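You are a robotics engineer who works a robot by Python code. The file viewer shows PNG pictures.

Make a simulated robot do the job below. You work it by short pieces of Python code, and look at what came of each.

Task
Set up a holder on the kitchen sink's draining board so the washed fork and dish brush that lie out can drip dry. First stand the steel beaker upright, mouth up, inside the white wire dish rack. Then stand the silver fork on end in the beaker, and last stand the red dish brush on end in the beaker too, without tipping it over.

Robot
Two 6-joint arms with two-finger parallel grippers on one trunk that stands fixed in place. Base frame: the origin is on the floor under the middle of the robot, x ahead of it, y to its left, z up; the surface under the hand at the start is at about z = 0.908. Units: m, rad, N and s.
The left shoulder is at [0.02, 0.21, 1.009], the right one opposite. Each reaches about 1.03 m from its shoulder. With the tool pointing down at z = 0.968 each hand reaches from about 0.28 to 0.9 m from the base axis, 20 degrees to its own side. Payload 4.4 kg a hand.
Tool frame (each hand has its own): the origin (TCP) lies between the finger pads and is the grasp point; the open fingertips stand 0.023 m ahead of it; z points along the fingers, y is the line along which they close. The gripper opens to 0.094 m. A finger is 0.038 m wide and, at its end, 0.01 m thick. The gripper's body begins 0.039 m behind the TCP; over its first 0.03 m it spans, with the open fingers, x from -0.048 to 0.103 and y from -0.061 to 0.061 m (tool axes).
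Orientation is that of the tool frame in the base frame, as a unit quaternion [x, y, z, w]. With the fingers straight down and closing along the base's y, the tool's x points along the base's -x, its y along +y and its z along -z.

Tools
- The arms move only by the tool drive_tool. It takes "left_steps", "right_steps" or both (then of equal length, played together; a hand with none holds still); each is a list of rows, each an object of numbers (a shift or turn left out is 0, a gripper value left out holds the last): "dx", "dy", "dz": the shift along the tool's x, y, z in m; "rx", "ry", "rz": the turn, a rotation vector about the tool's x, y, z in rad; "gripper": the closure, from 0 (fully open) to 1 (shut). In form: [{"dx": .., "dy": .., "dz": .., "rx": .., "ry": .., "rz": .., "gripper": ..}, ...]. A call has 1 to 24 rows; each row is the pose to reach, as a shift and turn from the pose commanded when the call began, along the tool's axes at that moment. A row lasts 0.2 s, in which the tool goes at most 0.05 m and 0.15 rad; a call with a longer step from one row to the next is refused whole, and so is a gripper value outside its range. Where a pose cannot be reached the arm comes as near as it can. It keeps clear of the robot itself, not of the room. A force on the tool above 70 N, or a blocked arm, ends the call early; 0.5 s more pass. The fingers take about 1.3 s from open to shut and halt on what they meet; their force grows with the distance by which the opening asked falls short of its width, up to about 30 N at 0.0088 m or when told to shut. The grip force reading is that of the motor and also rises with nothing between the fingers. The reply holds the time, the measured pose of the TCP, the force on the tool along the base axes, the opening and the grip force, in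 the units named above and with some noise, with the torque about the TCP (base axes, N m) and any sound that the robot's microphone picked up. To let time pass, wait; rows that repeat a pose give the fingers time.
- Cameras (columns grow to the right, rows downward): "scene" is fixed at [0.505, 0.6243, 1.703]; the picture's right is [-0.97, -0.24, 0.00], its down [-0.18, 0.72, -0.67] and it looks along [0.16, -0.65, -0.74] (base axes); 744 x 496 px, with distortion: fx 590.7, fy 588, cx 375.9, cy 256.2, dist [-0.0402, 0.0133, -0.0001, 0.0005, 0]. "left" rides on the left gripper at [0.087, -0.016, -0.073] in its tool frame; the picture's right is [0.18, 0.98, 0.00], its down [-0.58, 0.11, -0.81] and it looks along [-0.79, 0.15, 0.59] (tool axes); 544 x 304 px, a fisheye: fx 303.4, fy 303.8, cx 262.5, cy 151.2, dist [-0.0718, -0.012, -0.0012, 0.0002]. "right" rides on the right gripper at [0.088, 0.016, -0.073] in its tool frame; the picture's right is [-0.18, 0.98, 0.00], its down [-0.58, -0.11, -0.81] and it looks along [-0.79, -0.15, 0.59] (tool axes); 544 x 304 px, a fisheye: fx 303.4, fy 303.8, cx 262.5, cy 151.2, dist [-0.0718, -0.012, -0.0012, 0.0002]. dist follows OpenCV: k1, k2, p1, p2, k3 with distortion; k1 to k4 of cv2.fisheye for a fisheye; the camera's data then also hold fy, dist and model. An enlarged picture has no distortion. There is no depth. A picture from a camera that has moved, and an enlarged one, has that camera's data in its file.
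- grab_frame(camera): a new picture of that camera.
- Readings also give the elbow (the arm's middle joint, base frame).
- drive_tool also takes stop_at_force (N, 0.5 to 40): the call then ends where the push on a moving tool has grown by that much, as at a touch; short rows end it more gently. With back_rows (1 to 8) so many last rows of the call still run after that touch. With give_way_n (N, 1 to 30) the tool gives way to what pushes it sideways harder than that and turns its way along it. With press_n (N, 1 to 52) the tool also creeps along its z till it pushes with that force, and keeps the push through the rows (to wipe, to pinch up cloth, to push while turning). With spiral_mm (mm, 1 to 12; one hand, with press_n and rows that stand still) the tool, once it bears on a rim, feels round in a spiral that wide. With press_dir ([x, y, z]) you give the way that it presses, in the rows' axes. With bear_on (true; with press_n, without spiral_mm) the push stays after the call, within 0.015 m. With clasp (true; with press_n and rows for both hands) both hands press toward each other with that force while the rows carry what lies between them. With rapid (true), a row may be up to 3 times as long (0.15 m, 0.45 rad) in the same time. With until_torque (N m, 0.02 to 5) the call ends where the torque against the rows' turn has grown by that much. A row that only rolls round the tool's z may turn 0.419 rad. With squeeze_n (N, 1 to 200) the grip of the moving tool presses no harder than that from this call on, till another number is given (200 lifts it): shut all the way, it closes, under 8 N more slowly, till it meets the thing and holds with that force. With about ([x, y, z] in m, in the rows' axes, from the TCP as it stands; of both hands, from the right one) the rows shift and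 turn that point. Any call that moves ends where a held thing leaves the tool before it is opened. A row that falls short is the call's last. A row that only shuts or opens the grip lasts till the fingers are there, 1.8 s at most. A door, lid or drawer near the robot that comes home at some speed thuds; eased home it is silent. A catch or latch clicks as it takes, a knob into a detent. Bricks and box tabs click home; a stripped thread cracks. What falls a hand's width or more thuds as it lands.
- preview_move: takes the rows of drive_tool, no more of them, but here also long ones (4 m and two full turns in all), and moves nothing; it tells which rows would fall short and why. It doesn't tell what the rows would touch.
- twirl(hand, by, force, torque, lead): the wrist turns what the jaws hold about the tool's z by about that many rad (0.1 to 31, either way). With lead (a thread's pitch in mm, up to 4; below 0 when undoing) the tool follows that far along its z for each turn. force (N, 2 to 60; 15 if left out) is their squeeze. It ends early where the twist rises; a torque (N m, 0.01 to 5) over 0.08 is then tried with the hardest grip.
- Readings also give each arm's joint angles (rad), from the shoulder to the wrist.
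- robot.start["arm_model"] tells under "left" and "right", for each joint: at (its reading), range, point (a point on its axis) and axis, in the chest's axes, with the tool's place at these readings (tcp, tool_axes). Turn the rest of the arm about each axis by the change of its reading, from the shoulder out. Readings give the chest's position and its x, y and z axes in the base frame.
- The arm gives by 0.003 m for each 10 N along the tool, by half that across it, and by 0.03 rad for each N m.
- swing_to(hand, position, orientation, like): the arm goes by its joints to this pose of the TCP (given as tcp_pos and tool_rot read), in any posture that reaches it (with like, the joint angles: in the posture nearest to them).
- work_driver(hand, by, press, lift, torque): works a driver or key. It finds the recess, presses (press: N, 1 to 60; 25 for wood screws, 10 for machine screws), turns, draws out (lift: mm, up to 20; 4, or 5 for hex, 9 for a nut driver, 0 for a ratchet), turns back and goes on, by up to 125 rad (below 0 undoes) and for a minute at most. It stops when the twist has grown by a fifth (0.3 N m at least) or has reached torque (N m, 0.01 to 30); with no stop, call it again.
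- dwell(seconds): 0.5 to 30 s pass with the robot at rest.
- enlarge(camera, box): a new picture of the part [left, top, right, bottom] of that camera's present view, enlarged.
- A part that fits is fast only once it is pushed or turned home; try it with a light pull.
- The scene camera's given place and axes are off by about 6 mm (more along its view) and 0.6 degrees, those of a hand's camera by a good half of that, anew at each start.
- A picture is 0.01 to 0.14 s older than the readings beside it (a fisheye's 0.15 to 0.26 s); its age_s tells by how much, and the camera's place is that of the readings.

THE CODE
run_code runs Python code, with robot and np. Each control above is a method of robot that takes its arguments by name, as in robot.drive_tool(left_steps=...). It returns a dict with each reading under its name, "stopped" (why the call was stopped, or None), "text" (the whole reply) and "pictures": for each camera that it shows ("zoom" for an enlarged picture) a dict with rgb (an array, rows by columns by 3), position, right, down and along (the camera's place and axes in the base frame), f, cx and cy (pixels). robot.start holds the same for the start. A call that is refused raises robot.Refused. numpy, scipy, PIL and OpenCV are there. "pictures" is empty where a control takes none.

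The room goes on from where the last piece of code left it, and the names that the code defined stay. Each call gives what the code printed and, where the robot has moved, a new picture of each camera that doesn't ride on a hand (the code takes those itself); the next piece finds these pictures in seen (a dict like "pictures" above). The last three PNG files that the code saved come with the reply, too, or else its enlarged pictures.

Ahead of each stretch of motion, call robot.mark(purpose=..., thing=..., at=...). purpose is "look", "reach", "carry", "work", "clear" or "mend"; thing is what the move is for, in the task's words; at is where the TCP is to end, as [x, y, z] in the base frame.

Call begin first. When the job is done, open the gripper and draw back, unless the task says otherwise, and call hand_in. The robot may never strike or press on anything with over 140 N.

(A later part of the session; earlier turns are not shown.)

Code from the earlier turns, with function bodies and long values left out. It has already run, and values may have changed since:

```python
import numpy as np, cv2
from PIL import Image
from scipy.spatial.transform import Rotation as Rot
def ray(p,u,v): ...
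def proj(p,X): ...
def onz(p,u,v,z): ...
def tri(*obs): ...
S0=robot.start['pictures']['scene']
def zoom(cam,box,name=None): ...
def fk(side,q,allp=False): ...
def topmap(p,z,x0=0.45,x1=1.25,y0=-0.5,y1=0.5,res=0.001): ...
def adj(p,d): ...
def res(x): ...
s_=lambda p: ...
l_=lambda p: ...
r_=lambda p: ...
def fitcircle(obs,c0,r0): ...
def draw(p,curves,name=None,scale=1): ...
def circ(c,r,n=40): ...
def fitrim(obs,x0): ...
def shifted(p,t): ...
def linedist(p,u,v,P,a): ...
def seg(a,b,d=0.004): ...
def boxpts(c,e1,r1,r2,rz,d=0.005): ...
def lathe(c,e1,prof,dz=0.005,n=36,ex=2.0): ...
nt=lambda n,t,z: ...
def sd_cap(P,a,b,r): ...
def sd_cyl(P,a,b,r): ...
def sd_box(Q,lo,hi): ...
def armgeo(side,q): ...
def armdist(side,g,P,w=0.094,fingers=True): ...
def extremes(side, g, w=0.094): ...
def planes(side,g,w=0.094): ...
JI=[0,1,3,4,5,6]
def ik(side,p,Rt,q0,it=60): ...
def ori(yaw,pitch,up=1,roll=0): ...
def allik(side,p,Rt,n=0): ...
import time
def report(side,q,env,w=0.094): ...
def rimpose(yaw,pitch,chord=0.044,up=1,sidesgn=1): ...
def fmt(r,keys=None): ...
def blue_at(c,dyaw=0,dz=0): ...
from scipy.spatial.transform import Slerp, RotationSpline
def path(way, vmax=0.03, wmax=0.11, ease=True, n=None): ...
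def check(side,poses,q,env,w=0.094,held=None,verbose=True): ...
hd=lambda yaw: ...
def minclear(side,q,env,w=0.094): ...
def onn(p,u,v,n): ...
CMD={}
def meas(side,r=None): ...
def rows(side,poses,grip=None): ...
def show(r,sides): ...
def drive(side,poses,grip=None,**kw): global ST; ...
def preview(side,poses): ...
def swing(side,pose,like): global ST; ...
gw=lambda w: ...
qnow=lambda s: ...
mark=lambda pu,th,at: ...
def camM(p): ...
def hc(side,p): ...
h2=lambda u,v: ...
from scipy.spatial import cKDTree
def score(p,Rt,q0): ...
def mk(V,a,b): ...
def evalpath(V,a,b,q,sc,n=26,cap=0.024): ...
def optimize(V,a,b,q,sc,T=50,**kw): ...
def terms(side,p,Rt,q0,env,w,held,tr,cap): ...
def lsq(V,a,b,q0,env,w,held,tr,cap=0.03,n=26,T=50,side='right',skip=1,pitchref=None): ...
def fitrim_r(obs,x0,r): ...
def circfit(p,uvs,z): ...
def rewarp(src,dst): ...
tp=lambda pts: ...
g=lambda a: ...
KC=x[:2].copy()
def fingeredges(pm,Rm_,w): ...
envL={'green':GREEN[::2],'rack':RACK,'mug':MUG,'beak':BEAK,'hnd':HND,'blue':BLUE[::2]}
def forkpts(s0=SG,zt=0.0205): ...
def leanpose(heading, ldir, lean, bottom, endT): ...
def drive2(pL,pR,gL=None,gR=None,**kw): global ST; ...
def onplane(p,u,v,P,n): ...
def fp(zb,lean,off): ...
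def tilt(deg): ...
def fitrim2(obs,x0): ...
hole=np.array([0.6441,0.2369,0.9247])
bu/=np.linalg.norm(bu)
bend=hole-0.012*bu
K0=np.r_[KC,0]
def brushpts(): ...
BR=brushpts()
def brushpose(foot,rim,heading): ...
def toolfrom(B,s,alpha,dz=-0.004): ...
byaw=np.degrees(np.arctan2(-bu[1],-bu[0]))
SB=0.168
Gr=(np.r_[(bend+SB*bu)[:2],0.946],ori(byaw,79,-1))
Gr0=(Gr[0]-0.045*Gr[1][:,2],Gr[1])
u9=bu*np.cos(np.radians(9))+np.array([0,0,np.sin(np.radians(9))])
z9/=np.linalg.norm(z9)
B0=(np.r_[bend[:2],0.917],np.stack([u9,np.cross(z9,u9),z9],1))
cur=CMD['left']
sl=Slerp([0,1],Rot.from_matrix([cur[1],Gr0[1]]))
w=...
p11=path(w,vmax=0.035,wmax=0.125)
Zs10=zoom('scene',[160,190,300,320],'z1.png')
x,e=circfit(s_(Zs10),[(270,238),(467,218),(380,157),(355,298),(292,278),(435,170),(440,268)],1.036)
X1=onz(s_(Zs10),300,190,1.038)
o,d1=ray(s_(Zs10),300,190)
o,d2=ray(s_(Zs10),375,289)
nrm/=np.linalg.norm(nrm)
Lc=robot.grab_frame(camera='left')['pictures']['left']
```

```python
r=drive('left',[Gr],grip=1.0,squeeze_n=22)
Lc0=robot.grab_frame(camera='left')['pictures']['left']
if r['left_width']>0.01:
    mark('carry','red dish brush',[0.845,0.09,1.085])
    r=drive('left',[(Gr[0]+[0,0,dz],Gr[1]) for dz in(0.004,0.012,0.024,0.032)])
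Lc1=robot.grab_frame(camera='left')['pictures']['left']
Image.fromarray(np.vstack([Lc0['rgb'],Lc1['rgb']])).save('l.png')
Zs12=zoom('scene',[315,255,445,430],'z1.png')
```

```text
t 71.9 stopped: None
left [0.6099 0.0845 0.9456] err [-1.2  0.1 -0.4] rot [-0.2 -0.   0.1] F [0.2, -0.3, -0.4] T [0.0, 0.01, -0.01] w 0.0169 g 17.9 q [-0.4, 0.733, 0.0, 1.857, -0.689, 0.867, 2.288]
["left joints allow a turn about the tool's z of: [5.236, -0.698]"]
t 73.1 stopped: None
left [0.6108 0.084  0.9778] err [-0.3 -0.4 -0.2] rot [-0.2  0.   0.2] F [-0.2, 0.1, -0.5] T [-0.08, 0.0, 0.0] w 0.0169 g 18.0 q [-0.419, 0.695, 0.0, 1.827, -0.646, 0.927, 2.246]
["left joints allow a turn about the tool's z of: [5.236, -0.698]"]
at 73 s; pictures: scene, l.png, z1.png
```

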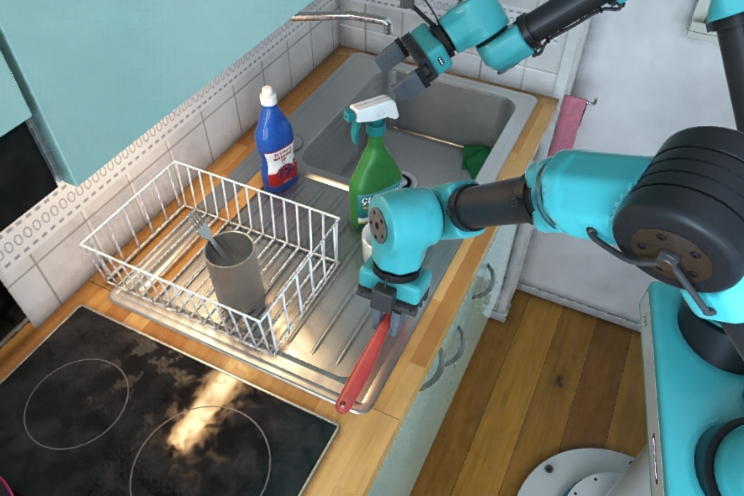

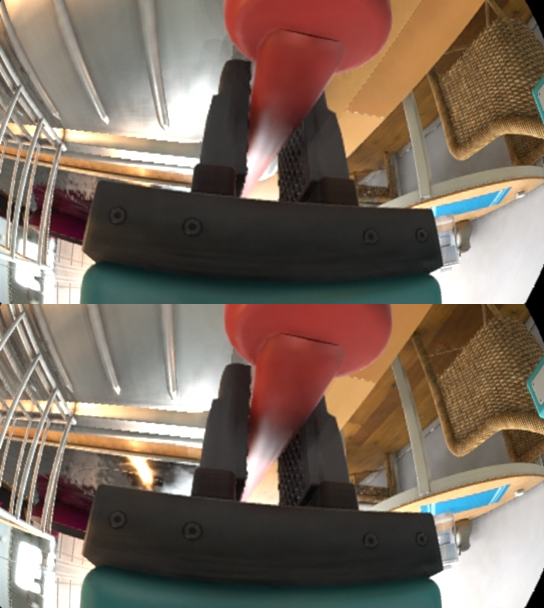

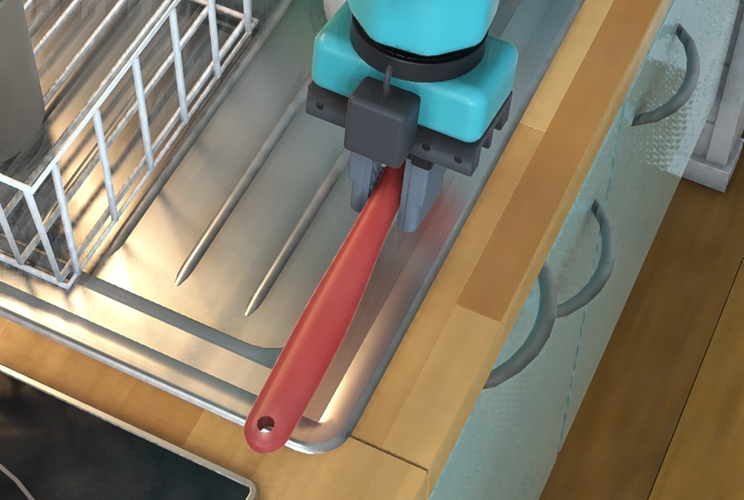

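```python
pm,Rm_=meas('left');Rg=Rm_.copy()
holeT=(hole-np.array([0.6099,0.0845,0.9456]))@Rm_;print('hole predicted px',proj(s_(Zs12),pm+Rm_@holeT),'seen (266,424)',holeT)
X=onplane(s_(Zs12),266,424,pm+Rm_@holeT,Rm_[:,0]*0.94-Rm_[:,2]*0.34);print((X-pm)@Rm_)
BRc=BR.copy();BRc[:,2]+=np.interp(BRc[:,0],[0,.06,.1,.134,.25],[-0.001,.003,.002,0,0])
heldB=((BRc@B0[1].T+B0[0])-np.array([0.6099,0.0845,0.9456]))@Rm_
heldB[:,1]-=np.interp(BRc[:,0],[0,0.168,0.25],[heldB[:10,1].mean()-holeT[1],heldB[280:290,1].mean(),heldB[280:290,1].mean()])
footT=heldB[:10].mean(0);RB=Rm_.T@B0[1];print('footT',footT,np.degrees(Rot.from_matrix(RB).as_rotvec()))
KC=np.array([0.8746,0.0632]);K0=np.r_[KC,0]
F0=K0+np.array([-0.0326,0.005,0.923]);F1=K0+np.array([0.035,-0.0108,1.037]);uF=(F1-F0)/np.linalg.norm(F1-F0);aF=hd(-13.2);bF=hd(76.8)
FORK=np.array([F0+s*uF+k*np.interp(s,[0,.139,.15,.195],[.0095,.004,.012,.010])*bF for s in np.arange(0,0.196,0.002) for k in(-1,-.5,0,.5,1)]);TF=cKDTree(FORK);envL['fork']=FORK[::3]
envL2={k:v for k,v in envL.items() if k!='brush'}
def bp(fa,fb,fz,ra,rb,h=-65):
    # foot (a,b,z); axis point 0.111 higher (a,b)
    foot=K0+fa*aF+fb*bF+[0,0,fz];B=brushpose(foot,K0+ra*aF+rb*bF+[0,0,fz+0.111],h);Rt=B[1]@RB.T
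    return foot-Rt@footT,Rt
def binfo(P):
    H=heldB@P[1].T+P[0];I=H[H[:,2]<1.038]
    wall=(np.interp(I[:,2],[0.92,1.036],[0.0345,0.037])-np.linalg.norm(I[:,:2]-KC,axis=1)) if len(I) else np.array([1.])
    lo=wall[I[:,2]<0.98].min() if len(I) and (I[:,2]<0.98).any() else 1;hi=wall[I[:,2]>=0.98].min() if len(I) else 1
    return round(TF.query(H)[0].min()*1000,1),round(lo*1000,1),round(hi*1000,1)
for h in(-55,-65,-75):
  for fa,fb,ra,rb in((.018,.014,-.020,.015),(.021,.013,-.023,.014),(.022,.012,-.025,.012)):
    P=bp(fa,fb,0.925,ra,rb,h);q,e=ik('left',*P,np.array([-0.03,0.93,0,0.94,1.2,0.94,1.12]),100)
    print(h,fa,fb,ra,rb,'lean',round(np.degrees(np.arctan((fa-ra)/0.111))),'fork,wall lo,hi',binfo(P),q[JI].round(2),fmt(report('left',q,envL2,0.04)))
```

```text
hole predicted px [[262.0485 422.1249]] seen (266,424) [-0.1495 -0.0016  0.0497]
[-0.1494  0.0005  0.05  ]
footT [-0.1602 -0.0016  0.0586] [-0.0013 19.7729  0.1525]
-55 0.018 0.014 -0.02 0.015 lean 19 fork,wall lo,hi (np.float64(0.3), np.float64(4.7), np.float64(6.2)) [-0.03  0.88  1.09  1.43  0.79  0.93] rack:24(box) beak:23(fing) fork:53(fing)
-55 0.021 0.013 -0.023 0.014 lean 22 fork,wall lo,hi (np.float64(1.6), np.float64(3.4), np.float64(4.7)) [-0.02  0.88  1.11  1.49  0.82  0.84] rack:18(box) beak:21(fing) fork:55(fing)
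-55 0.022 0.012 -0.025 0.012 lean 23 fork,wall lo,hi (np.float64(0.5), np.float64(3.3), np.float64(4.1)) [-0.02  0.88  1.13  1.52  0.82  0.79] rack:15(box) beak:20(fing) fork:56(fing)
-65 0.018 0.014 -0.02 0.015 lean 19 fork,wall lo,hi (np.float64(1.0), np.float64(4.8), np.float64(5.9)) [-0.03  0.93  0.97  1.25  0.94  1.05] rack:27(box) beak:23(fing) fork:50(fing)
-65 0.021 0.013 -0.023 0.014 lean 22 fork,wall lo,hi (np.float64(1.0), np.float64(3.4), np.float64(4.3)) [-0.02  0.92  1.    1.3   0.96  0.96] rack:23(box) beak:20(fing) fork:53(fing)
-65 0.022 0.012 -0.025 0.012 lean 23 fork,wall lo,hi (np.float64(1.2), np.float64(3.3), np.float64(1.2)) [-0.02  0.92  1.01  1.32  0.96  0.92] rack:21(box) beak:20(fing) fork:54(fing)
-75 0.018 0.014 -0.02 0.015 lean 19 fork,wall lo,hi (np.float64(1.6), np.float64(5.1), np.float64(5.1)) [-0.04  0.98  0.83  1.12  1.12  1.13] rack:29(box) beak:22(fing) fork:48(fing)
-75 0.021 0.013 -0.023 0.014 lean 22 fork,wall lo,hi (np.float64(0.6), np.float64(3.5), np.float64(3.4)) [-0.03  0.97  0.86  1.15  1.12  1.05] rack:24(box) beak:20(fing) fork:51(fing)
-75 0.022 0.012 -0.025 0.012 lean 23 fork,wall lo,hi (np.float64(1.9), np.float64(3.4), np.float64(0.5)) [-0.03  0.97  0.88  1.16  1.11  1.01] rack:23(box) beak:19(fing) fork:52(fing)
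at 73 s; pictures: none, as the robot has not moved
```

```python
heldB[:,1]+=np.interp(BRc[:,0],[0,0.168],[0.0021,0]);footT=heldB[:10].mean(0)
RB=Rot.from_rotvec([0,0,-0.0125]).as_matrix()@RB
def fgap(P):
    Q=((FORK-P[0])@P[1]-footT)@RB;s=Q[:,0];m=(s>0)&(s<0.2)
    if not m.any():return 1
    Q=Q[m];s=s[m]
    hw=np.interp(s,[0,.006,.012,.05,.1,.135,.17,.21],[.003,.009,.0105,.013,.011,.009,.0088,.0088]);ht=np.interp(s,[0,.012,.06,.14,.21],[.003,.0065,.0085,.007,.006])
    z=Q[:,2]-np.interp(s,[0,.06,.1,.134,.25],[0,.004,.003,0.001,0.001]);rr=np.hypot(Q[:,1],z);k=np.hypot(Q[:,1]/hw,z/ht)
    return (rr*(1-1/np.maximum(k,1e-6))).min()
for h in(-65,-75):
  for fa,fb,ra,rb in((.018,.017,-.020,.017),(.020,.016,-.022,.016),(.020,.018,-.022,.018),(.022,.016,-.023,.016),(.021,.018,-.024,.015),(.019,.02,-.025,.012),(.016,.023,-.027,.008)):
    P=bp(fa,fb,0.925,ra,rb,h)
    print(h,fa,fb,ra,rb,'lean',round(np.degrees(np.arctan(np.hypot(fa-ra,fb-rb)/0.111)),1),'gap',round(fgap(P)*1000,1),'wall',binfo(P)[1:])
```

```text
-65 0.018 0.017 -0.02 0.017 lean 18.9 gap -0.6 wall (np.float64(2.9), np.float64(4.8))
-65 0.02 0.016 -0.022 0.016 lean 20.7 gap -1.7 wall (np.float64(2.3), np.float64(4.0))
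-65 0.02 0.018 -0.022 0.018 lean 20.7 gap 0.5 wall (np.float64(1.0), np.float64(2.9))
-65 0.022 0.016 -0.023 0.016 lean 22.1 gap -1.8 wall (np.float64(0.9), np.float64(3.5))
-65 0.021 0.018 -0.024 0.015 lean 22.1 gap -1.0 wall (np.float64(0.5), np.float64(3.2))
-65 0.019 0.02 -0.025 0.012 lean 21.9 gap -1.2 wall (np.float64(0.8), np.float64(3.1))
-65 0.016 0.023 -0.027 0.008 lean 22.3 gap -1.0 wall (np.float64(0.8), np.float64(2.1))
-75 0.018 0.017 -0.02 0.017 lean 18.9 gap -0.1 wall (np.float64(3.3), np.float64(4.3))
-75 0.02 0.016 -0.022 0.016 lean 20.7 gap -1.2 wall (np.float64(2.6), np.float64(3.4))
-75 0.02 0.018 -0.022 0.018 lean 20.7 gap 1.0 wall (np.float64(1.3), np.float64(2.5))
-75 0.022 0.016 -0.023 0.016 lean 22.1 gap -1.3 wall (np.float64(1.2), np.float64(2.8))
-75 0.021 0.018 -0.024 0.015 lean 22.1 gap -0.6 wall (np.float64(0.9), np.float64(2.3))
-75 0.019 0.02 -0.025 0.012 lean 21.9 gap -0.7 wall (np.float64(1.2), np.float64(2.4))
-75 0.016 0.023 -0.027 0.008 lean 22.3 gap -0.5 wall (np.float64(1.3), np.float64(0.4))
at 73 s; pictures: none, as the robot has not moved
```

```python
HB=-70
def bq(fz,fa,lean,fb=0.018,db=0.0):return bp(fa,fb,fz,fa-0.111*np.tan(np.radians(lean)),fb+db,HB)
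Ent=bq(1.052,-0.008,15,0.016)
ins=[Ent,bq(1.0,0.002,15.5,0.0175),bq(0.96,0.011,17,0.018),bq(0.931,0.0165,19,0.018)]
cur=CMD['left'];sl=Slerp([0,1],Rot.from_matrix([cur[1],Ent[1]]));print(np.degrees((Rot.from_matrix(Ent[1])*Rot.from_matrix(cur[1]).inv()).magnitude()),Ent[0])
w=[cur,(cur[0]+[0.005,0.005,0.085],sl(0.1).as_matrix()),(np.array([0.67,0.10,1.175]),sl(0.48).as_matrix()),(np.array([0.765,0.105,1.222]),sl(0.88).as_matrix()),Ent]
p12=path(w,vmax=0.034,wmax=0.12);print(len(p12))
q=check('left',p12,qnow('left'),envL2,w=0.017,held=heldB)
p13=path(ins,vmax=0.018)
q=check('left',p13,q,envL2,w=0.017,verbose=False)
for P in p13:print(P[0],round(fgap(P)*1000,1),binfo(P)[1:])
```

```text
90.94520833808447 [0.8262 0.0912 1.2164]
17
0 [0.611 0.085 0.986] e0.0 dq0.01 [-0.42  0.68  1.82 -0.63  0.94  2.23] top:49 H-mug:56
1 [0.612 0.086 1.011] e0.0 dq0.05 [-0.43  0.65  1.79 -0.58  0.96  2.19] H-mug:57
2 [0.614 0.088 1.045] e0.0 dq0.08 [-0.43  0.6   1.75 -0.51  0.98  2.13] 
3 [0.618 0.091 1.078] e0.0 dq0.10 [-0.43  0.56  1.7  -0.41  0.99  2.06] 
4 [0.627 0.093 1.107] e0.0 dq0.11 [-0.41  0.53  1.64 -0.29  0.99  1.98] 
5 [0.637 0.095 1.13 ] e0.0 dq0.11 [-0.39  0.52  1.57 -0.18  0.99  1.91] 
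6 [0.649 0.097 1.149] e0.0 dq0.12 [-0.36  0.51  1.51 -0.06  0.99  1.84] 
7 [0.661 0.099 1.165] e0.0 dq0.12 [-0.34  0.51  1.44  0.06  0.98  1.77] 
8 [0.674 0.1   1.179] e0.0 dq0.12 [-0.3   0.52  1.39  0.18  0.98  1.71] 
9 [0.688 0.102 1.191] e0.0 dq0.13 [-0.27  0.53  1.33  0.31  0.98  1.65] 
10 [0.703 0.103 1.202] e0.0 dq0.13 [-0.24  0.55  1.27  0.43  0.99  1.59] H-rack:57
11 [0.72  0.104 1.212] e0.0 dq0.13 [-0.21  0.57  1.2   0.56  1.    1.53] H-rack:43
12 [0.74  0.105 1.219] e0.0 dq0.13 [-0.18  0.61  1.14  0.69  1.01  1.48] H-rack:37
13 [0.763 0.105 1.222] e0.0 dq0.13 [-0.15  0.66  1.06  0.82  1.02  1.44] H-rack:45 H-beak:57
14 [0.794 0.1   1.22 ] e0.0 dq0.11 [-0.12  0.74  0.95  0.93  1.04  1.41] cab:46 H-beak:23 H-cab:57
15 [0.818 0.093 1.218] e0.0 dq0.10 [-0.11  0.8   0.85  0.99  1.05  1.41] cab:31 H-beak:20 H-fork:55 H-cab:54
16 [0.826 0.091 1.216] e0.0 dq0.04 [-0.11  0.83  0.81  1.01  1.06  1.42] cab:27 H-beak:25 H-fork:46 H-cab:55
WORST cab:27 top:49 H-rack:37 H-mug:56 H-beak:20 H-fork:46 H-cab:54
WORST rack:34(box) beak:29(fing) fork:59(fing) cab:30
[0.8271 0.0912 1.212 ] 59.8 (1000, 1000)
[0.8295 0.0911 1.1988] 47.2 (1000, np.float64(16.7))
[0.8325 0.0909 1.1811] 32.0 (1000, np.float64(12.9))
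[0.835  0.0907 1.1633] 17.3 (1000, np.float64(11.8))
[0.8377 0.0904 1.1456] 8.8 (1000, np.float64(10.2))
[0.8395 0.0902 1.1277] 4.9 (np.float64(8.1), np.float64(8.9))
[0.8396 0.0901 1.1098] 3.2 (np.float64(6.2), np.float64(8.3))
[0.8396 0.0902 1.0963] 1.8 (np.float64(4.3), np.float64(5.9))
[0.8395 0.0902 1.0918] 1.4 (np.float64(3.6), np.float64(4.4))
at 73 s; pictures: none, as the robot has not moved
```

```python
preview('left',p12+[p13[-1]])
mark('carry','red dish brush',p13[-1][0]-[0,0,0.006])
r=drive('left',p12)
pm,Rm_=meas('left');cs=[heldB[::2]@Rm_.T+pm,circ(np.r_[KC,1.036],0.04,60),FORK[::10]]
Lc2=robot.grab_frame(camera='left')['pictures']['left']
Image.fromarray(np.vstack([Lc1['rgb'],Lc2['rgb']])).save('l.png')
Zs13=zoom('scene',[150,120,350,320]);Image.fromarray(draw(s_(Zs13),cs)).save('z1.png')
print('right cam sees beaker at',proj(robot.grab_frame(camera='right')['pictures']['right'],[K0+[0,0,1.036]]))
```

```text
every row is in reach
t 76.8 stopped: None
left [0.8255 0.0907 1.2156] err [-0.7 -0.5 -0.8] rot [-0.2  0.1  0. ] F [-0.2, 0.5, -0.6] T [0.01, 0.0, -0.02] w 0.0169 g 17.5 q [-0.11, 0.827, 0.0, 0.817, 1.012, 1.056, 1.415]
["left joints allow a turn about the tool's z of: [4.363, -1.571]"]
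right cam sees beaker at [[ 83.8211 -58.6066]]
at 77 s; pictures: scene, l.png, z1.png
```

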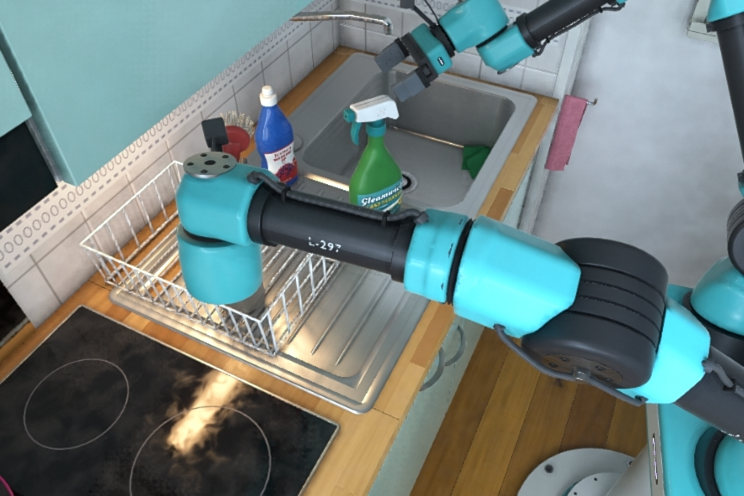

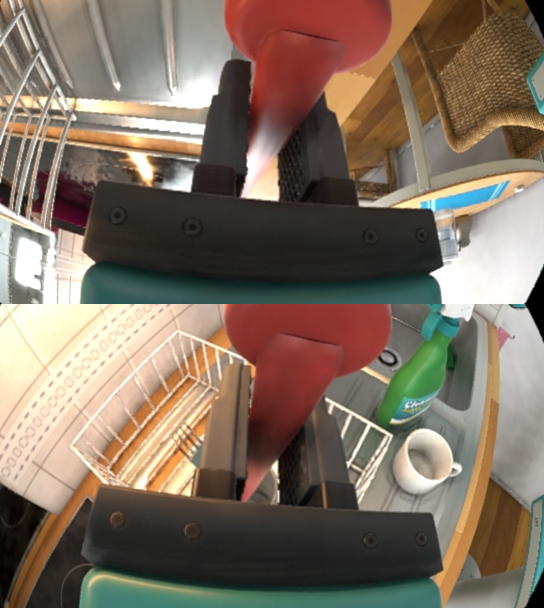

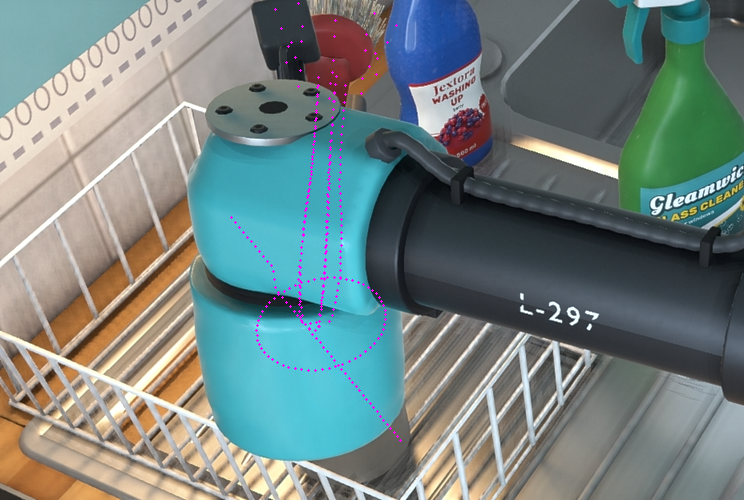

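```python
best=None
for box in([0,0,120,60],[0,0,200,40],[20,0,160,30],[0,0,260,60],[0,0,150,120]):
    z=zoom('right',box);uv=proj(hc('right',z),[K0+[0,0,1.036],K0+[0,0,1.1],K0+[0,0,0.92]]);print(box,round(z['f']),uv.round(0).tolist())
    if best is None and (uv[:2]>10).all() and (uv[:2]<534).all():best=z;bestbox=box
if best is not None:
    Image.fromarray(np.hstack([best['rgb'],draw(hc('right',best),cs)])).resize((1632,816),Image.LANCZOS).save('z1.png')
Zl3=zoom('left',[150,90,330,215],'z2.png')
```

```text
[0, 0, 120, 60] 302 [[348.0, 298.0], [248.0, 191.0], [448.0, 406.0]]
[0, 0, 200, 40] 283 [[325.0, 279.0], [232.0, 179.0], [419.0, 379.0]]
[20, 0, 160, 30] 515 [[228.0, 22.0], [59.0, -161.0], [399.0, 205.0]]
[0, 0, 260, 60] 255 [[293.0, 251.0], [209.0, 161.0], [377.0, 341.0]]
[0, 0, 150, 120] 267 [[307.0, 263.0], [219.0, 169.0], [396.0, 358.0]]
at 77 s; pictures: z1.png, z2.png
```

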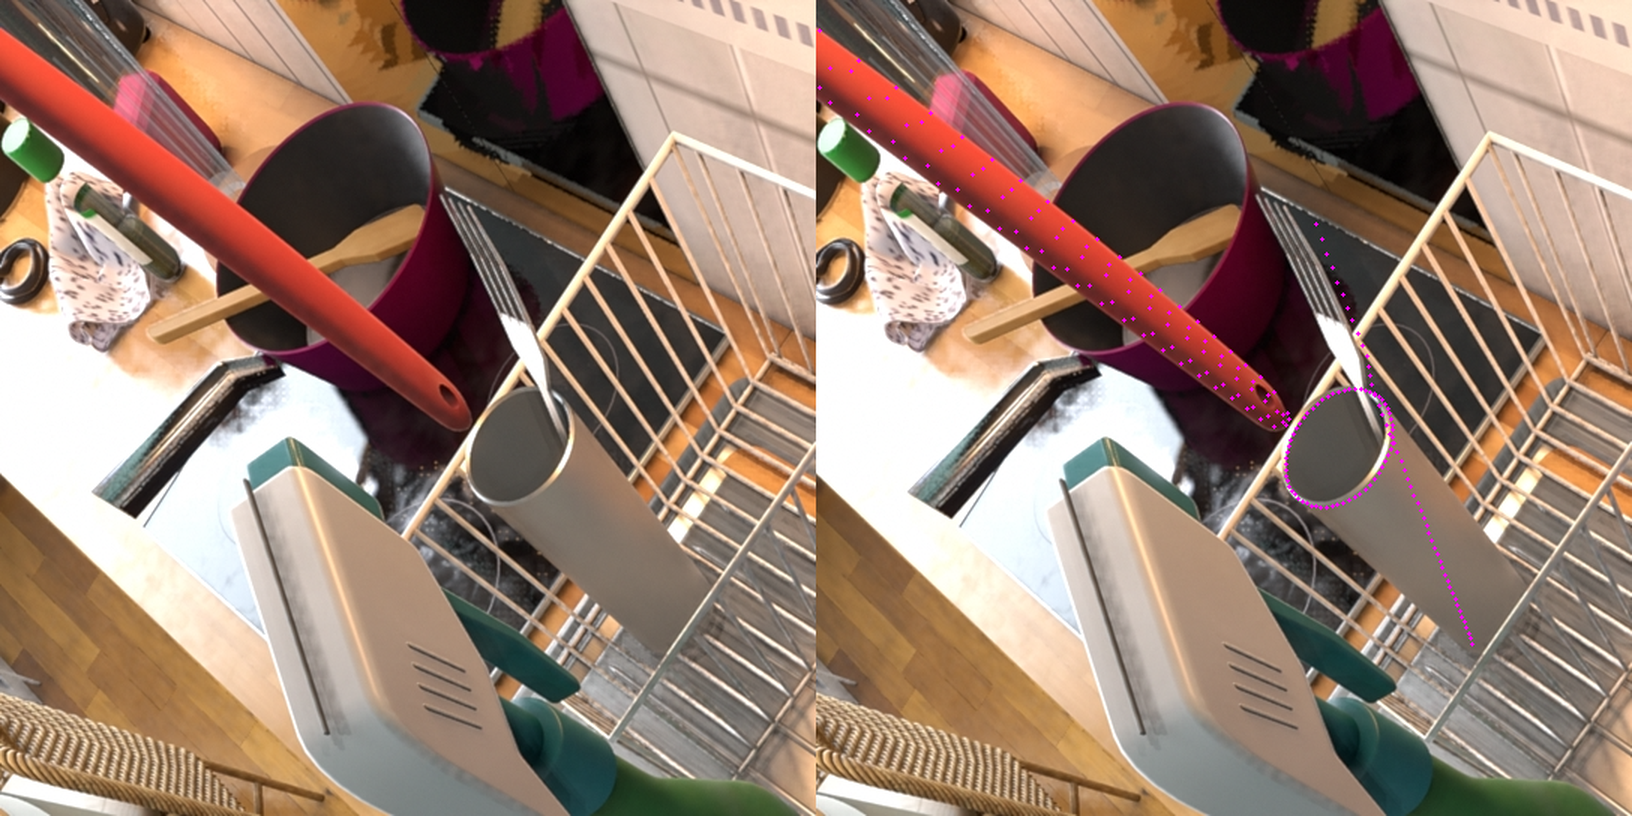

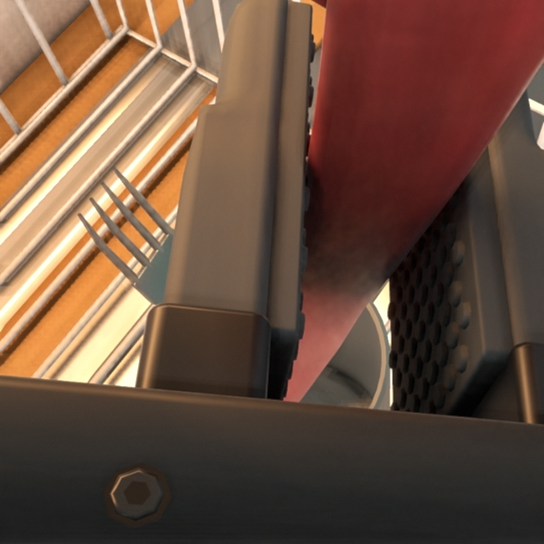

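```python
p13=path([CMD['left'],bq(1.0,0.002,15.5,0.0175),bq(0.96,0.011,17,0.018),bq(0.94,0.015,18.3,0.018)],vmax=0.018)
r=drive('left',p13)
pm,Rm_=meas('left');cs=[heldB[::2]@Rm_.T+pm,circ(np.r_[KC,1.036],0.04,60),FORK[::10]]
z=zoom('right',[0,0,120,60])
Image.fromarray(np.hstack([z['rgb'],draw(hc('right',z),cs)])).resize((1632,816),Image.LANCZOS).save('z1.png')
Zl4=zoom('left',[110,60,380,230],'z2.png')
```

```text
t 78.9 stopped: None
left [0.8403 0.0873 1.1001] err [ 0.3 -2.8 -1.4] rot [0.1 0.1 0.1] F [0.3, -0.7, -0.9] T [-0.01, -0.02, 0.0] w 0.0169 g 18.0 q [-0.044, 0.934, 0.0, 0.892, 1.15, 1.025, 1.126]
["left joints allow a turn about the tool's z of: [4.014, -1.745]"]
at 79 s; pictures: scene, z1.png, z2.png
```

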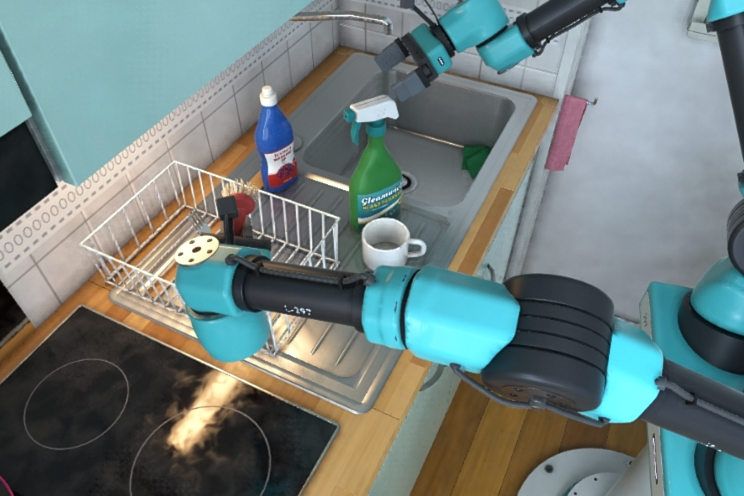

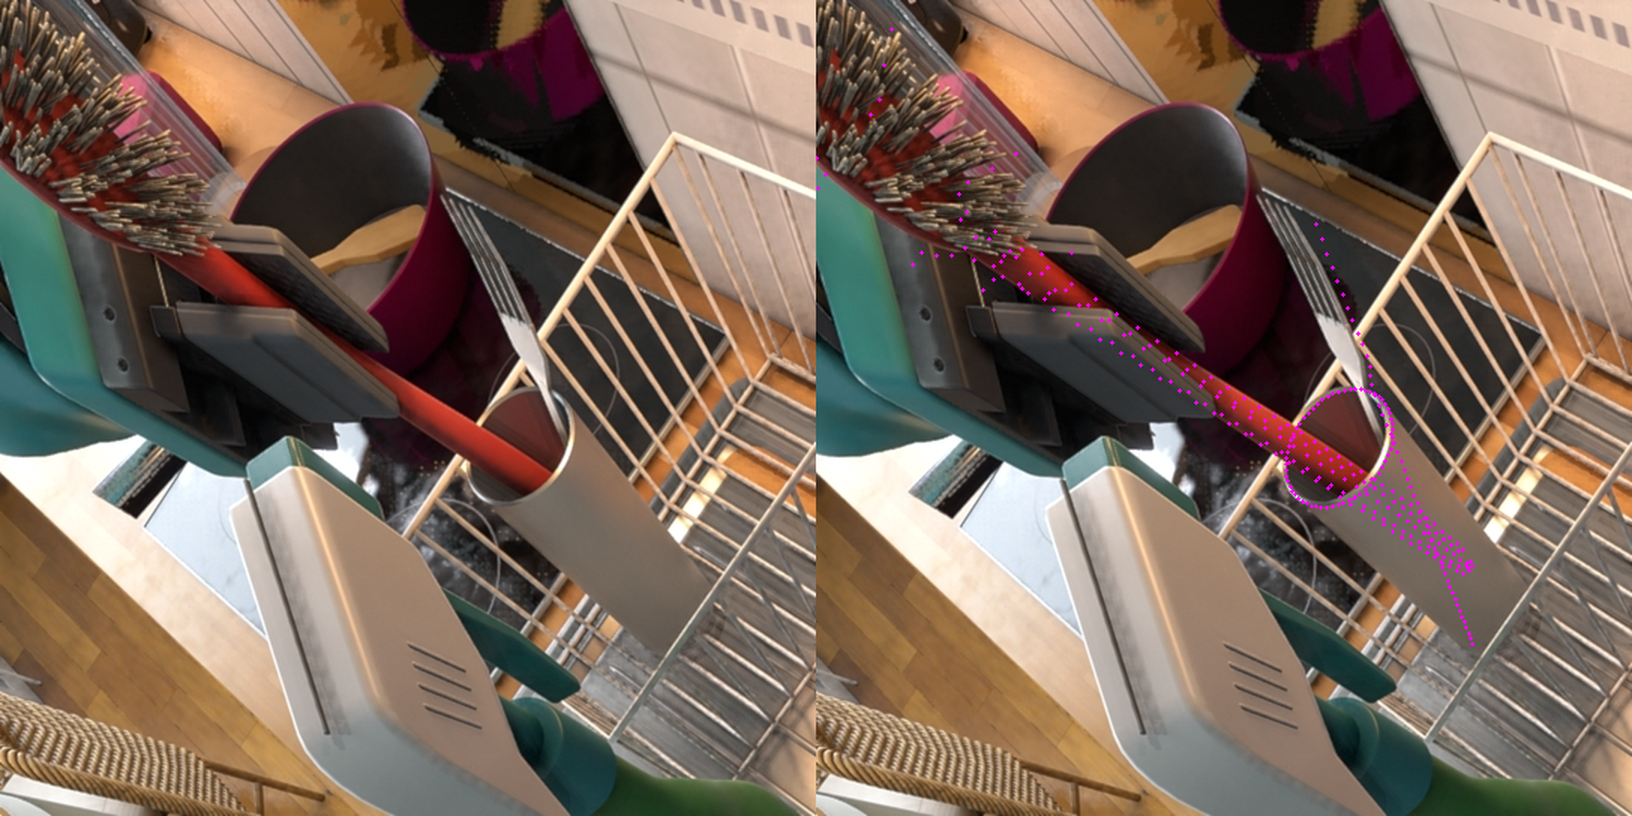

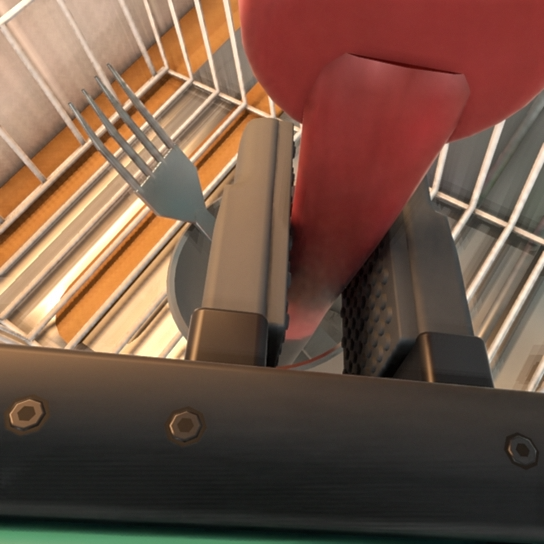

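```python
seq=[(0.936,0.016,18.8),(0.932,0.017,19.3),(0.929,0.018,19.8),(0.927,0.0185,20.2),(0.9255,0.019,20.5),(0.924,0.019,20.6),(0.9225,0.019,20.6),(0.921,0.019,20.6),(0.9195,0.019,20.6),(0.918,0.019,20.6),(0.9165,0.019,20.6)]
ps=[bq(a,b,c,0.0185) for a,b,c in seq]
r=drive('left',ps,stop_at_force=2.5)
pm,Rm_=meas('left');print('foot',pm+Rm_@footT-K0,fgap((pm,Rm_)),binfo((pm,Rm_)))
z2=zoom('right',[0,0,120,60]);Zl5=zoom('left',[110,60,380,230])
Image.fromarray(np.hstack([z2['rgb'],Zl5['rgb']])).resize((1632,816),Image.LANCZOS).save('z1.png')
```

```text
t 81.2 stopped: stopped in row 9 (left hand): the force on the tool changed by as much as was asked; the commanded pose now lies on the row's line, as far along as the tool got
left [0.8382 0.0905 1.0811] err [ 0.5 -0.6  5.4] rot [ 0.   0.3 -0.1] F [1.0, -0.1, -0.1] T [0.01, 0.02, 0.03] w 0.0169 g 17.5 q [-0.026, 0.949, 0.0, 0.918, 1.196, 1.031, 1.03]
["left joints allow a turn about the tool's z of: [4.014, -1.92]", "stopped in row 9 (left hand): the force on the tool changed by as much as was asked; the commanded pose now lies on the row's line, as far along as the tool got"]
foot [0.0224 0.0131 0.9216] 0.00040094550030379974 (np.float64(1.1), np.float64(2.0), np.float64(0.6))
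at 81 s; pictures: scene, z1.png
```

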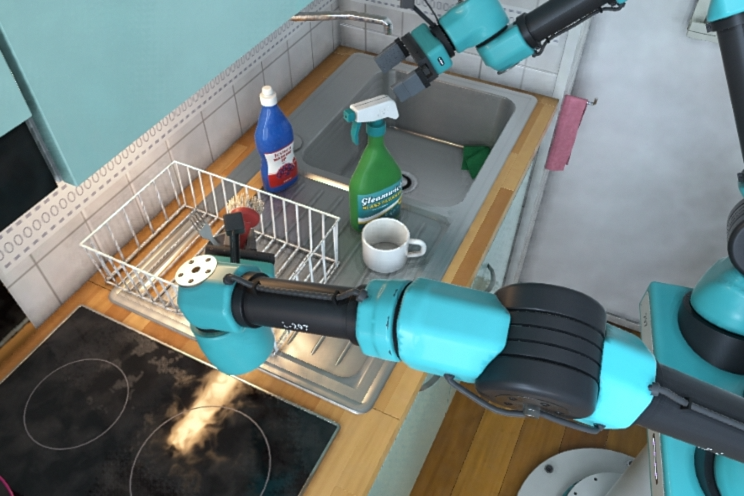

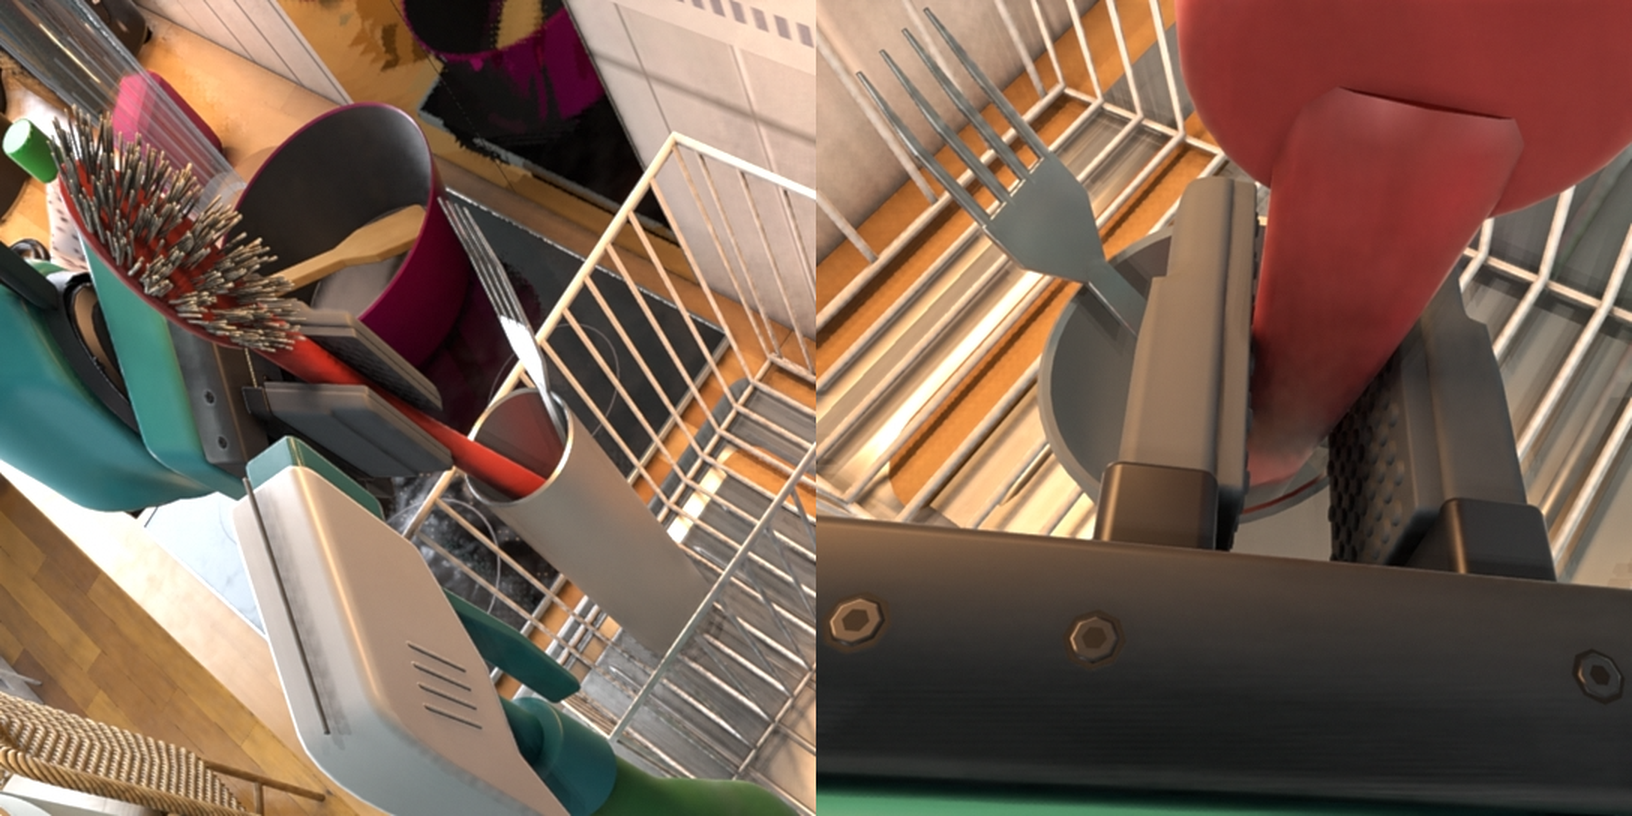

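```python
CMD['left']=(np.r_[ps[-1][0][:2],1.0812],ps[-1][1])
mark('clear','red dish brush',CMD['left'][0])
r=drive('left',[CMD['left']]*5,grip=[gw(0.022),gw(0.028),gw(0.036),gw(0.046),gw(0.056)])
z3=zoom('right',[0,0,120,60]);Zl6=zoom('left',[110,20,400,230])
Image.fromarray(np.hstack([z3['rgb'],Zl6['rgb']])).resize((1632,816),Image.LANCZOS).save('z1.png')
```

```text
t 83.4 stopped: None
left [0.8382 0.0906 1.0813] err [ 0.5 -0.5  0.1] rot [ 0.   0.3 -0.1] F [0.0, 0.3, -0.7] T [0.04, 0.02, -0.02] w 0.0561 g 0.0 q [-0.026, 0.949, 0.0, 0.92, 1.196, 1.031, 1.03]
["left joints allow a turn about the tool's z of: [4.014, -1.92]"]
at 83 s; pictures: scene, z1.png
```

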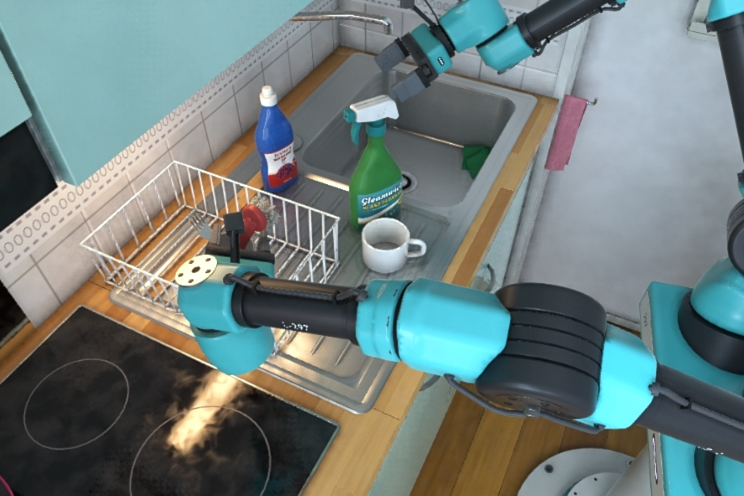

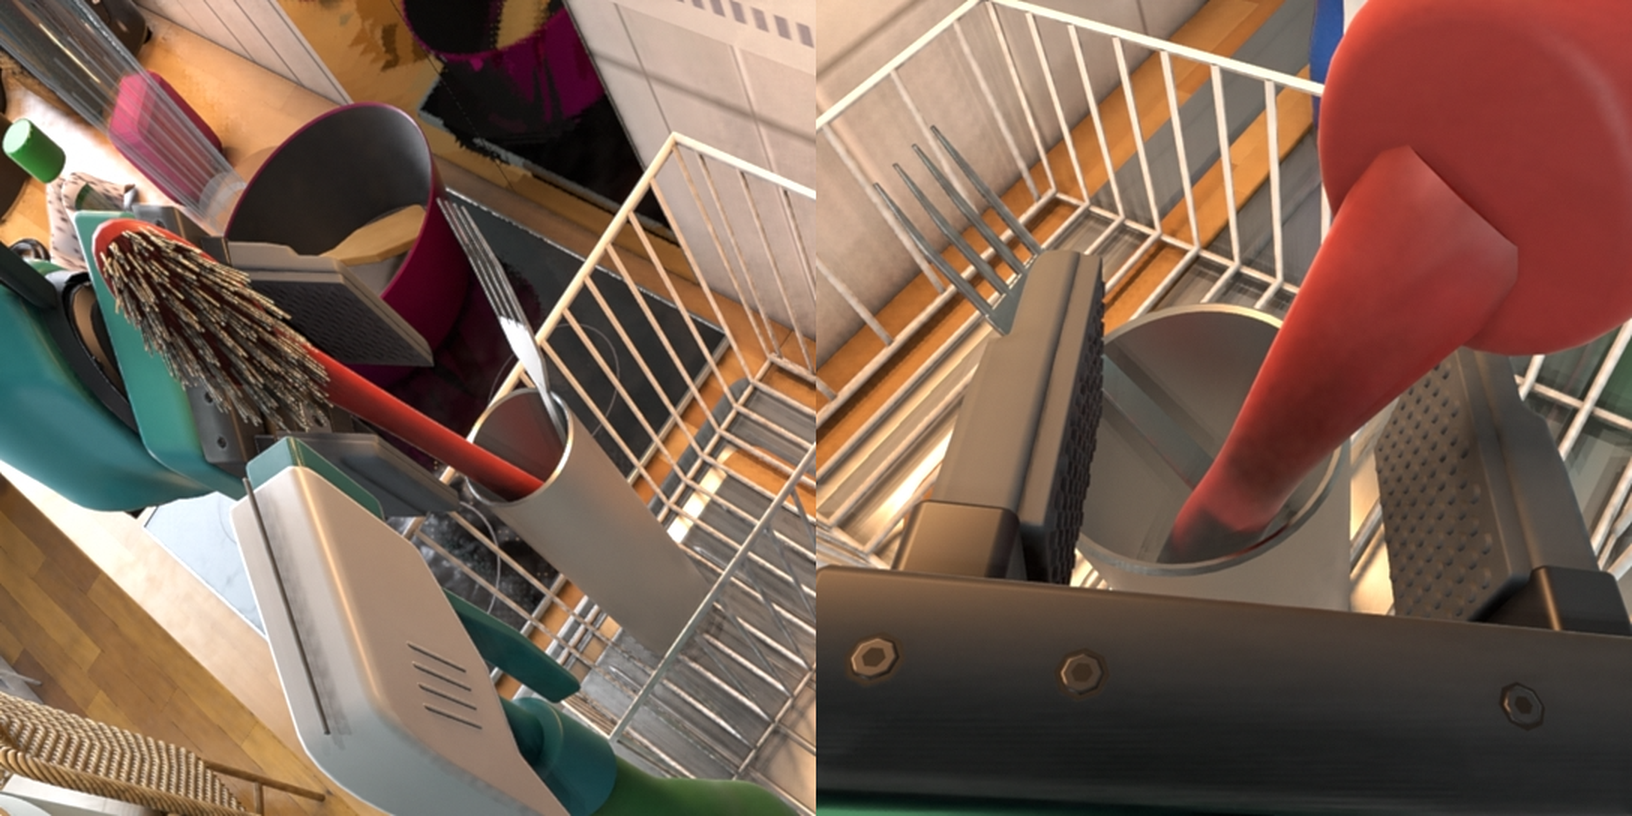

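```python
cur=CMD['left'];print(cur[1][:,2])
w=[cur,(cur[0]-0.05*cur[1][:,2]+[0,0,0.002],cur[1]),(np.array([0.77,0.19,1.12]),ori(-66,16)),(np.array([0.62,0.27,1.16]),ori(-55,25))]
p14=path(w,vmax=0.035)
envL3=dict(envL2);envL3['brush']=heldB@cur[1].T+cur[0]
q=check('left',p14,qnow('left'),envL3,w=0.07)
preview('left',p14)
```

```text
[ 0.3802 -0.9136 -0.1438]
0 [0.835 0.099 1.082] e0.0 dq0.01 [-0.02  0.94  0.93  1.2   1.04  1.02] rack:22(box) beak:24(fing) fork:53(fing) brush:24(fing)
1 [0.826 0.123 1.087] e0.0 dq0.04 [0.01 0.9  0.97 1.2  1.06 1.  ] rack:24(box) beak:39(fing) brush:25(fing)
2 [0.809 0.151 1.096] e0.0 dq0.06 [0.04 0.85 1.03 1.18 1.08 1.03] rack:44(fing) brush:36(fing)
3 [0.798 0.165 1.104] e0.0 dq0.12 [0.05 0.81 1.07 1.13 1.07 1.15] rack:55(fing) brush:48(fing)
4 [0.787 0.175 1.111] e0.0 dq0.13 [0.05 0.77 1.1  1.09 1.06 1.28] brush:58(fing)
5 [0.768 0.191 1.121] e0.0 dq0.10 [0.06 0.71 1.17 1.05 1.04 1.38] 
6 [0.742 0.211 1.131] e0.0 dq0.10 [0.07 0.63 1.27 1.04 1.01 1.39] 
7 [0.713 0.228 1.139] e0.0 dq0.10 [0.09 0.55 1.37 1.02 0.97 1.39] 
8 [0.682 0.243 1.147] e0.0 dq0.10 [0.1  0.47 1.47 1.   0.93 1.4 ] 
9 [0.651 0.257 1.154] e0.0 dq0.09 [0.11 0.39 1.56 0.98 0.89 1.4 ] 
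10 [0.628 0.267 1.159] e0.0 dq0.07 [0.12 0.33 1.63 0.96 0.86 1.4 ] 
11 [0.62 0.27 1.16] e0.0 dq0.02 [0.12 0.31 1.65 0.95 0.85 1.4 ] 
WORST rack:22(box) beak:24(fing) fork:53(fing) brush:24(fing)
every row is in reach
at 83 s; pictures: scene
```

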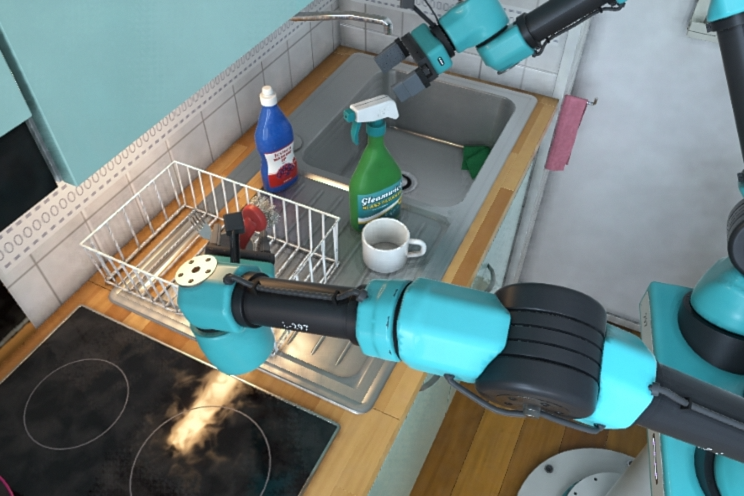

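```python
mark('clear','red dish brush',p14[-1][0])
r=drive('left',p14,grip=[gw(0.056)]*2+[0.0]*(len(p14)-2),squeeze_n=200)
Zf1=zoom('scene',[160,170,320,330],'z1.png')
z4=zoom('right',[0,0,120,60]);Image.fromarray(z4['rgb']).resize((816,816),Image.LANCZOS).save('z2.png')
```

```text
t 86.3 stopped: None
left [0.6209 0.271  1.1609] err [0.9 1.  0.9] rot [ 0.1 -0.1  0. ] F [0.0, 0.1, 0.5] T [-0.01, -0.01, 0.04] w 0.0938 g 0.1 q [0.119, 0.304, 0.0, 1.651, 0.951, 0.843, 1.407]
["left joints allow a turn about the tool's z of: [4.363, -1.571]"]
at 86 s; pictures: scene, z1.png, z2.png
```

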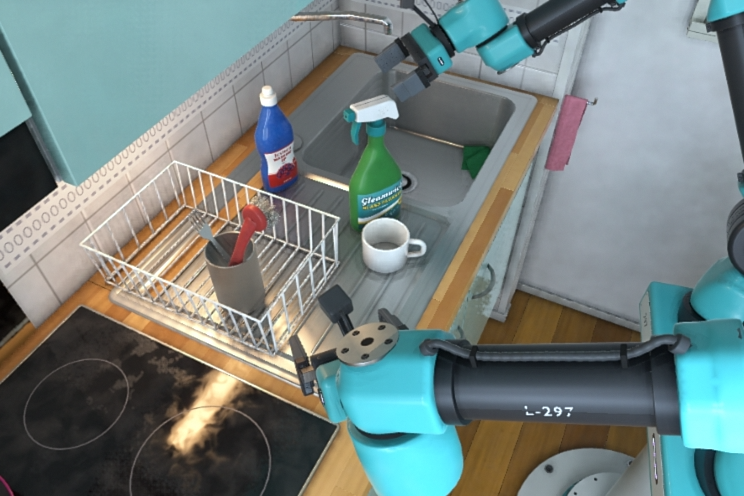

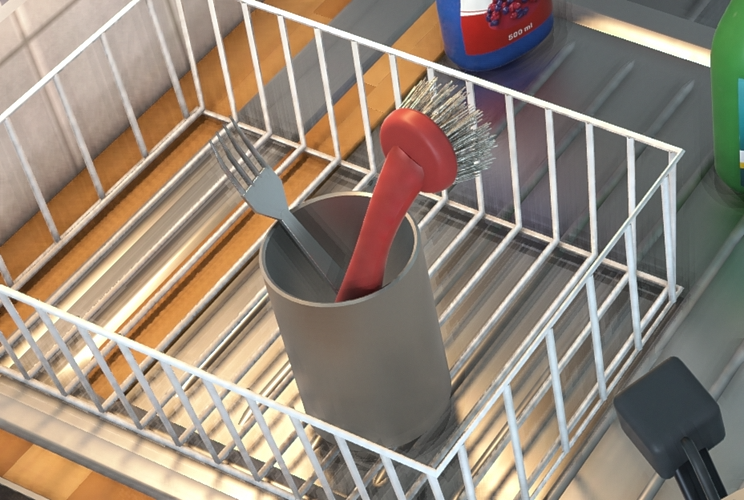

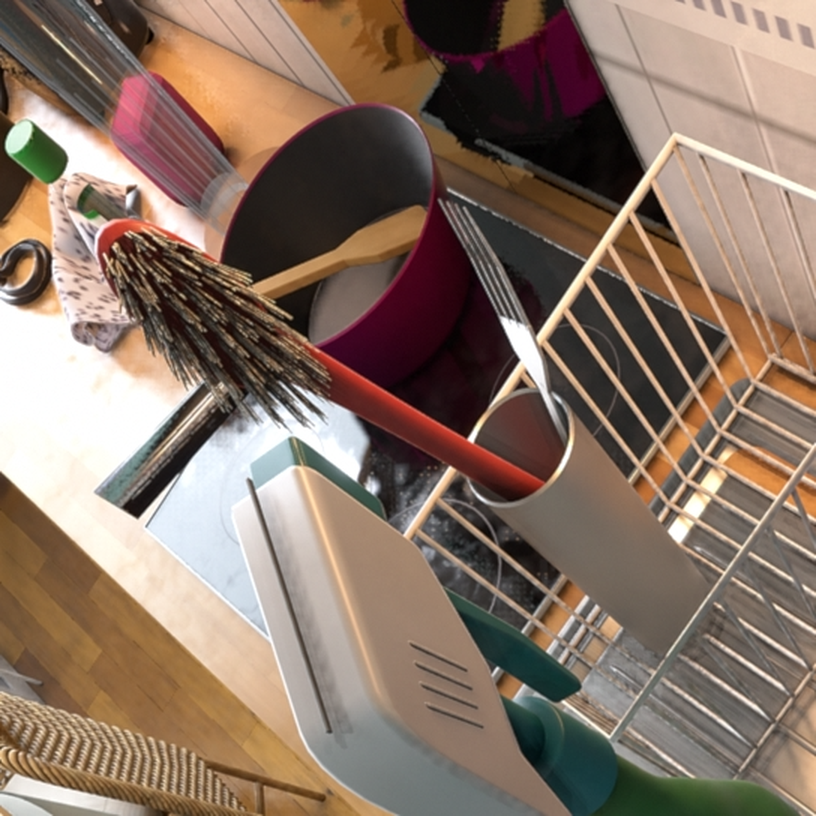

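```python
time.sleep(2.0)
Zf2_=zoom('scene',[160,170,320,330]);Sn=robot.grab_frame(camera='scene')['pictures']['scene']
g=lambda a:cv2.GaussianBlur(cv2.cvtColor(a,cv2.COLOR_RGB2GRAY).astype(np.float32),(0,0),1)
print('holder drift px',cv2.phaseCorrelate(g(Zf1['rgb'])[70:320,200:510],g(Zf2_['rgb'])[70:320,200:510])[0],'max diff',np.abs(g(Zf1['rgb'])-g(Zf2_['rgb']))[70:320,200:510].max())
for n,b in(('blue',(250,80,305,195)),('green',(342,92,388,225)),('mug',(358,218,388,275)),('rack',(75,155,200,300))):
    print(n,np.round(cv2.phaseCorrelate(g(S0['rgb'])[b[1]:b[3],b[0]:b[2]],g(Sn['rgb'])[b[1]:b[3],b[0]:b[2]])[0],2))
x,e=circfit(s_(Zf2_),[(259,262),(420,240),(345,191),(335,307),(280,292),(400,280)],1.036);print('rim',x,e)
print('brush head',tri((s_(Zf2_),418,150),(hc('right',z4),135,190)))
Image.fromarray(draw(s_(Zf2_),[circ(np.r_[x[:2],1.036],0.0398,60),circ(np.r_[x[:2],0.917],0.038,60)])).save('o.png')
```

```text
holder drift px (-0.0012808383011133628, 0.0008889415276485124) max diff 1.5580597
blue [0.1  0.13]
green [-0.02  0.51]
mug [ 0.04 -0.03]
rack [ 0.48 -0.05]
rim [0.8737 0.0633 0.04  ] 0.0007480668976755922
brush head (array([0.8179, 0.0721, 1.1278]), [0.0042, 0.0042])
at 86 s; pictures: o.png
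```

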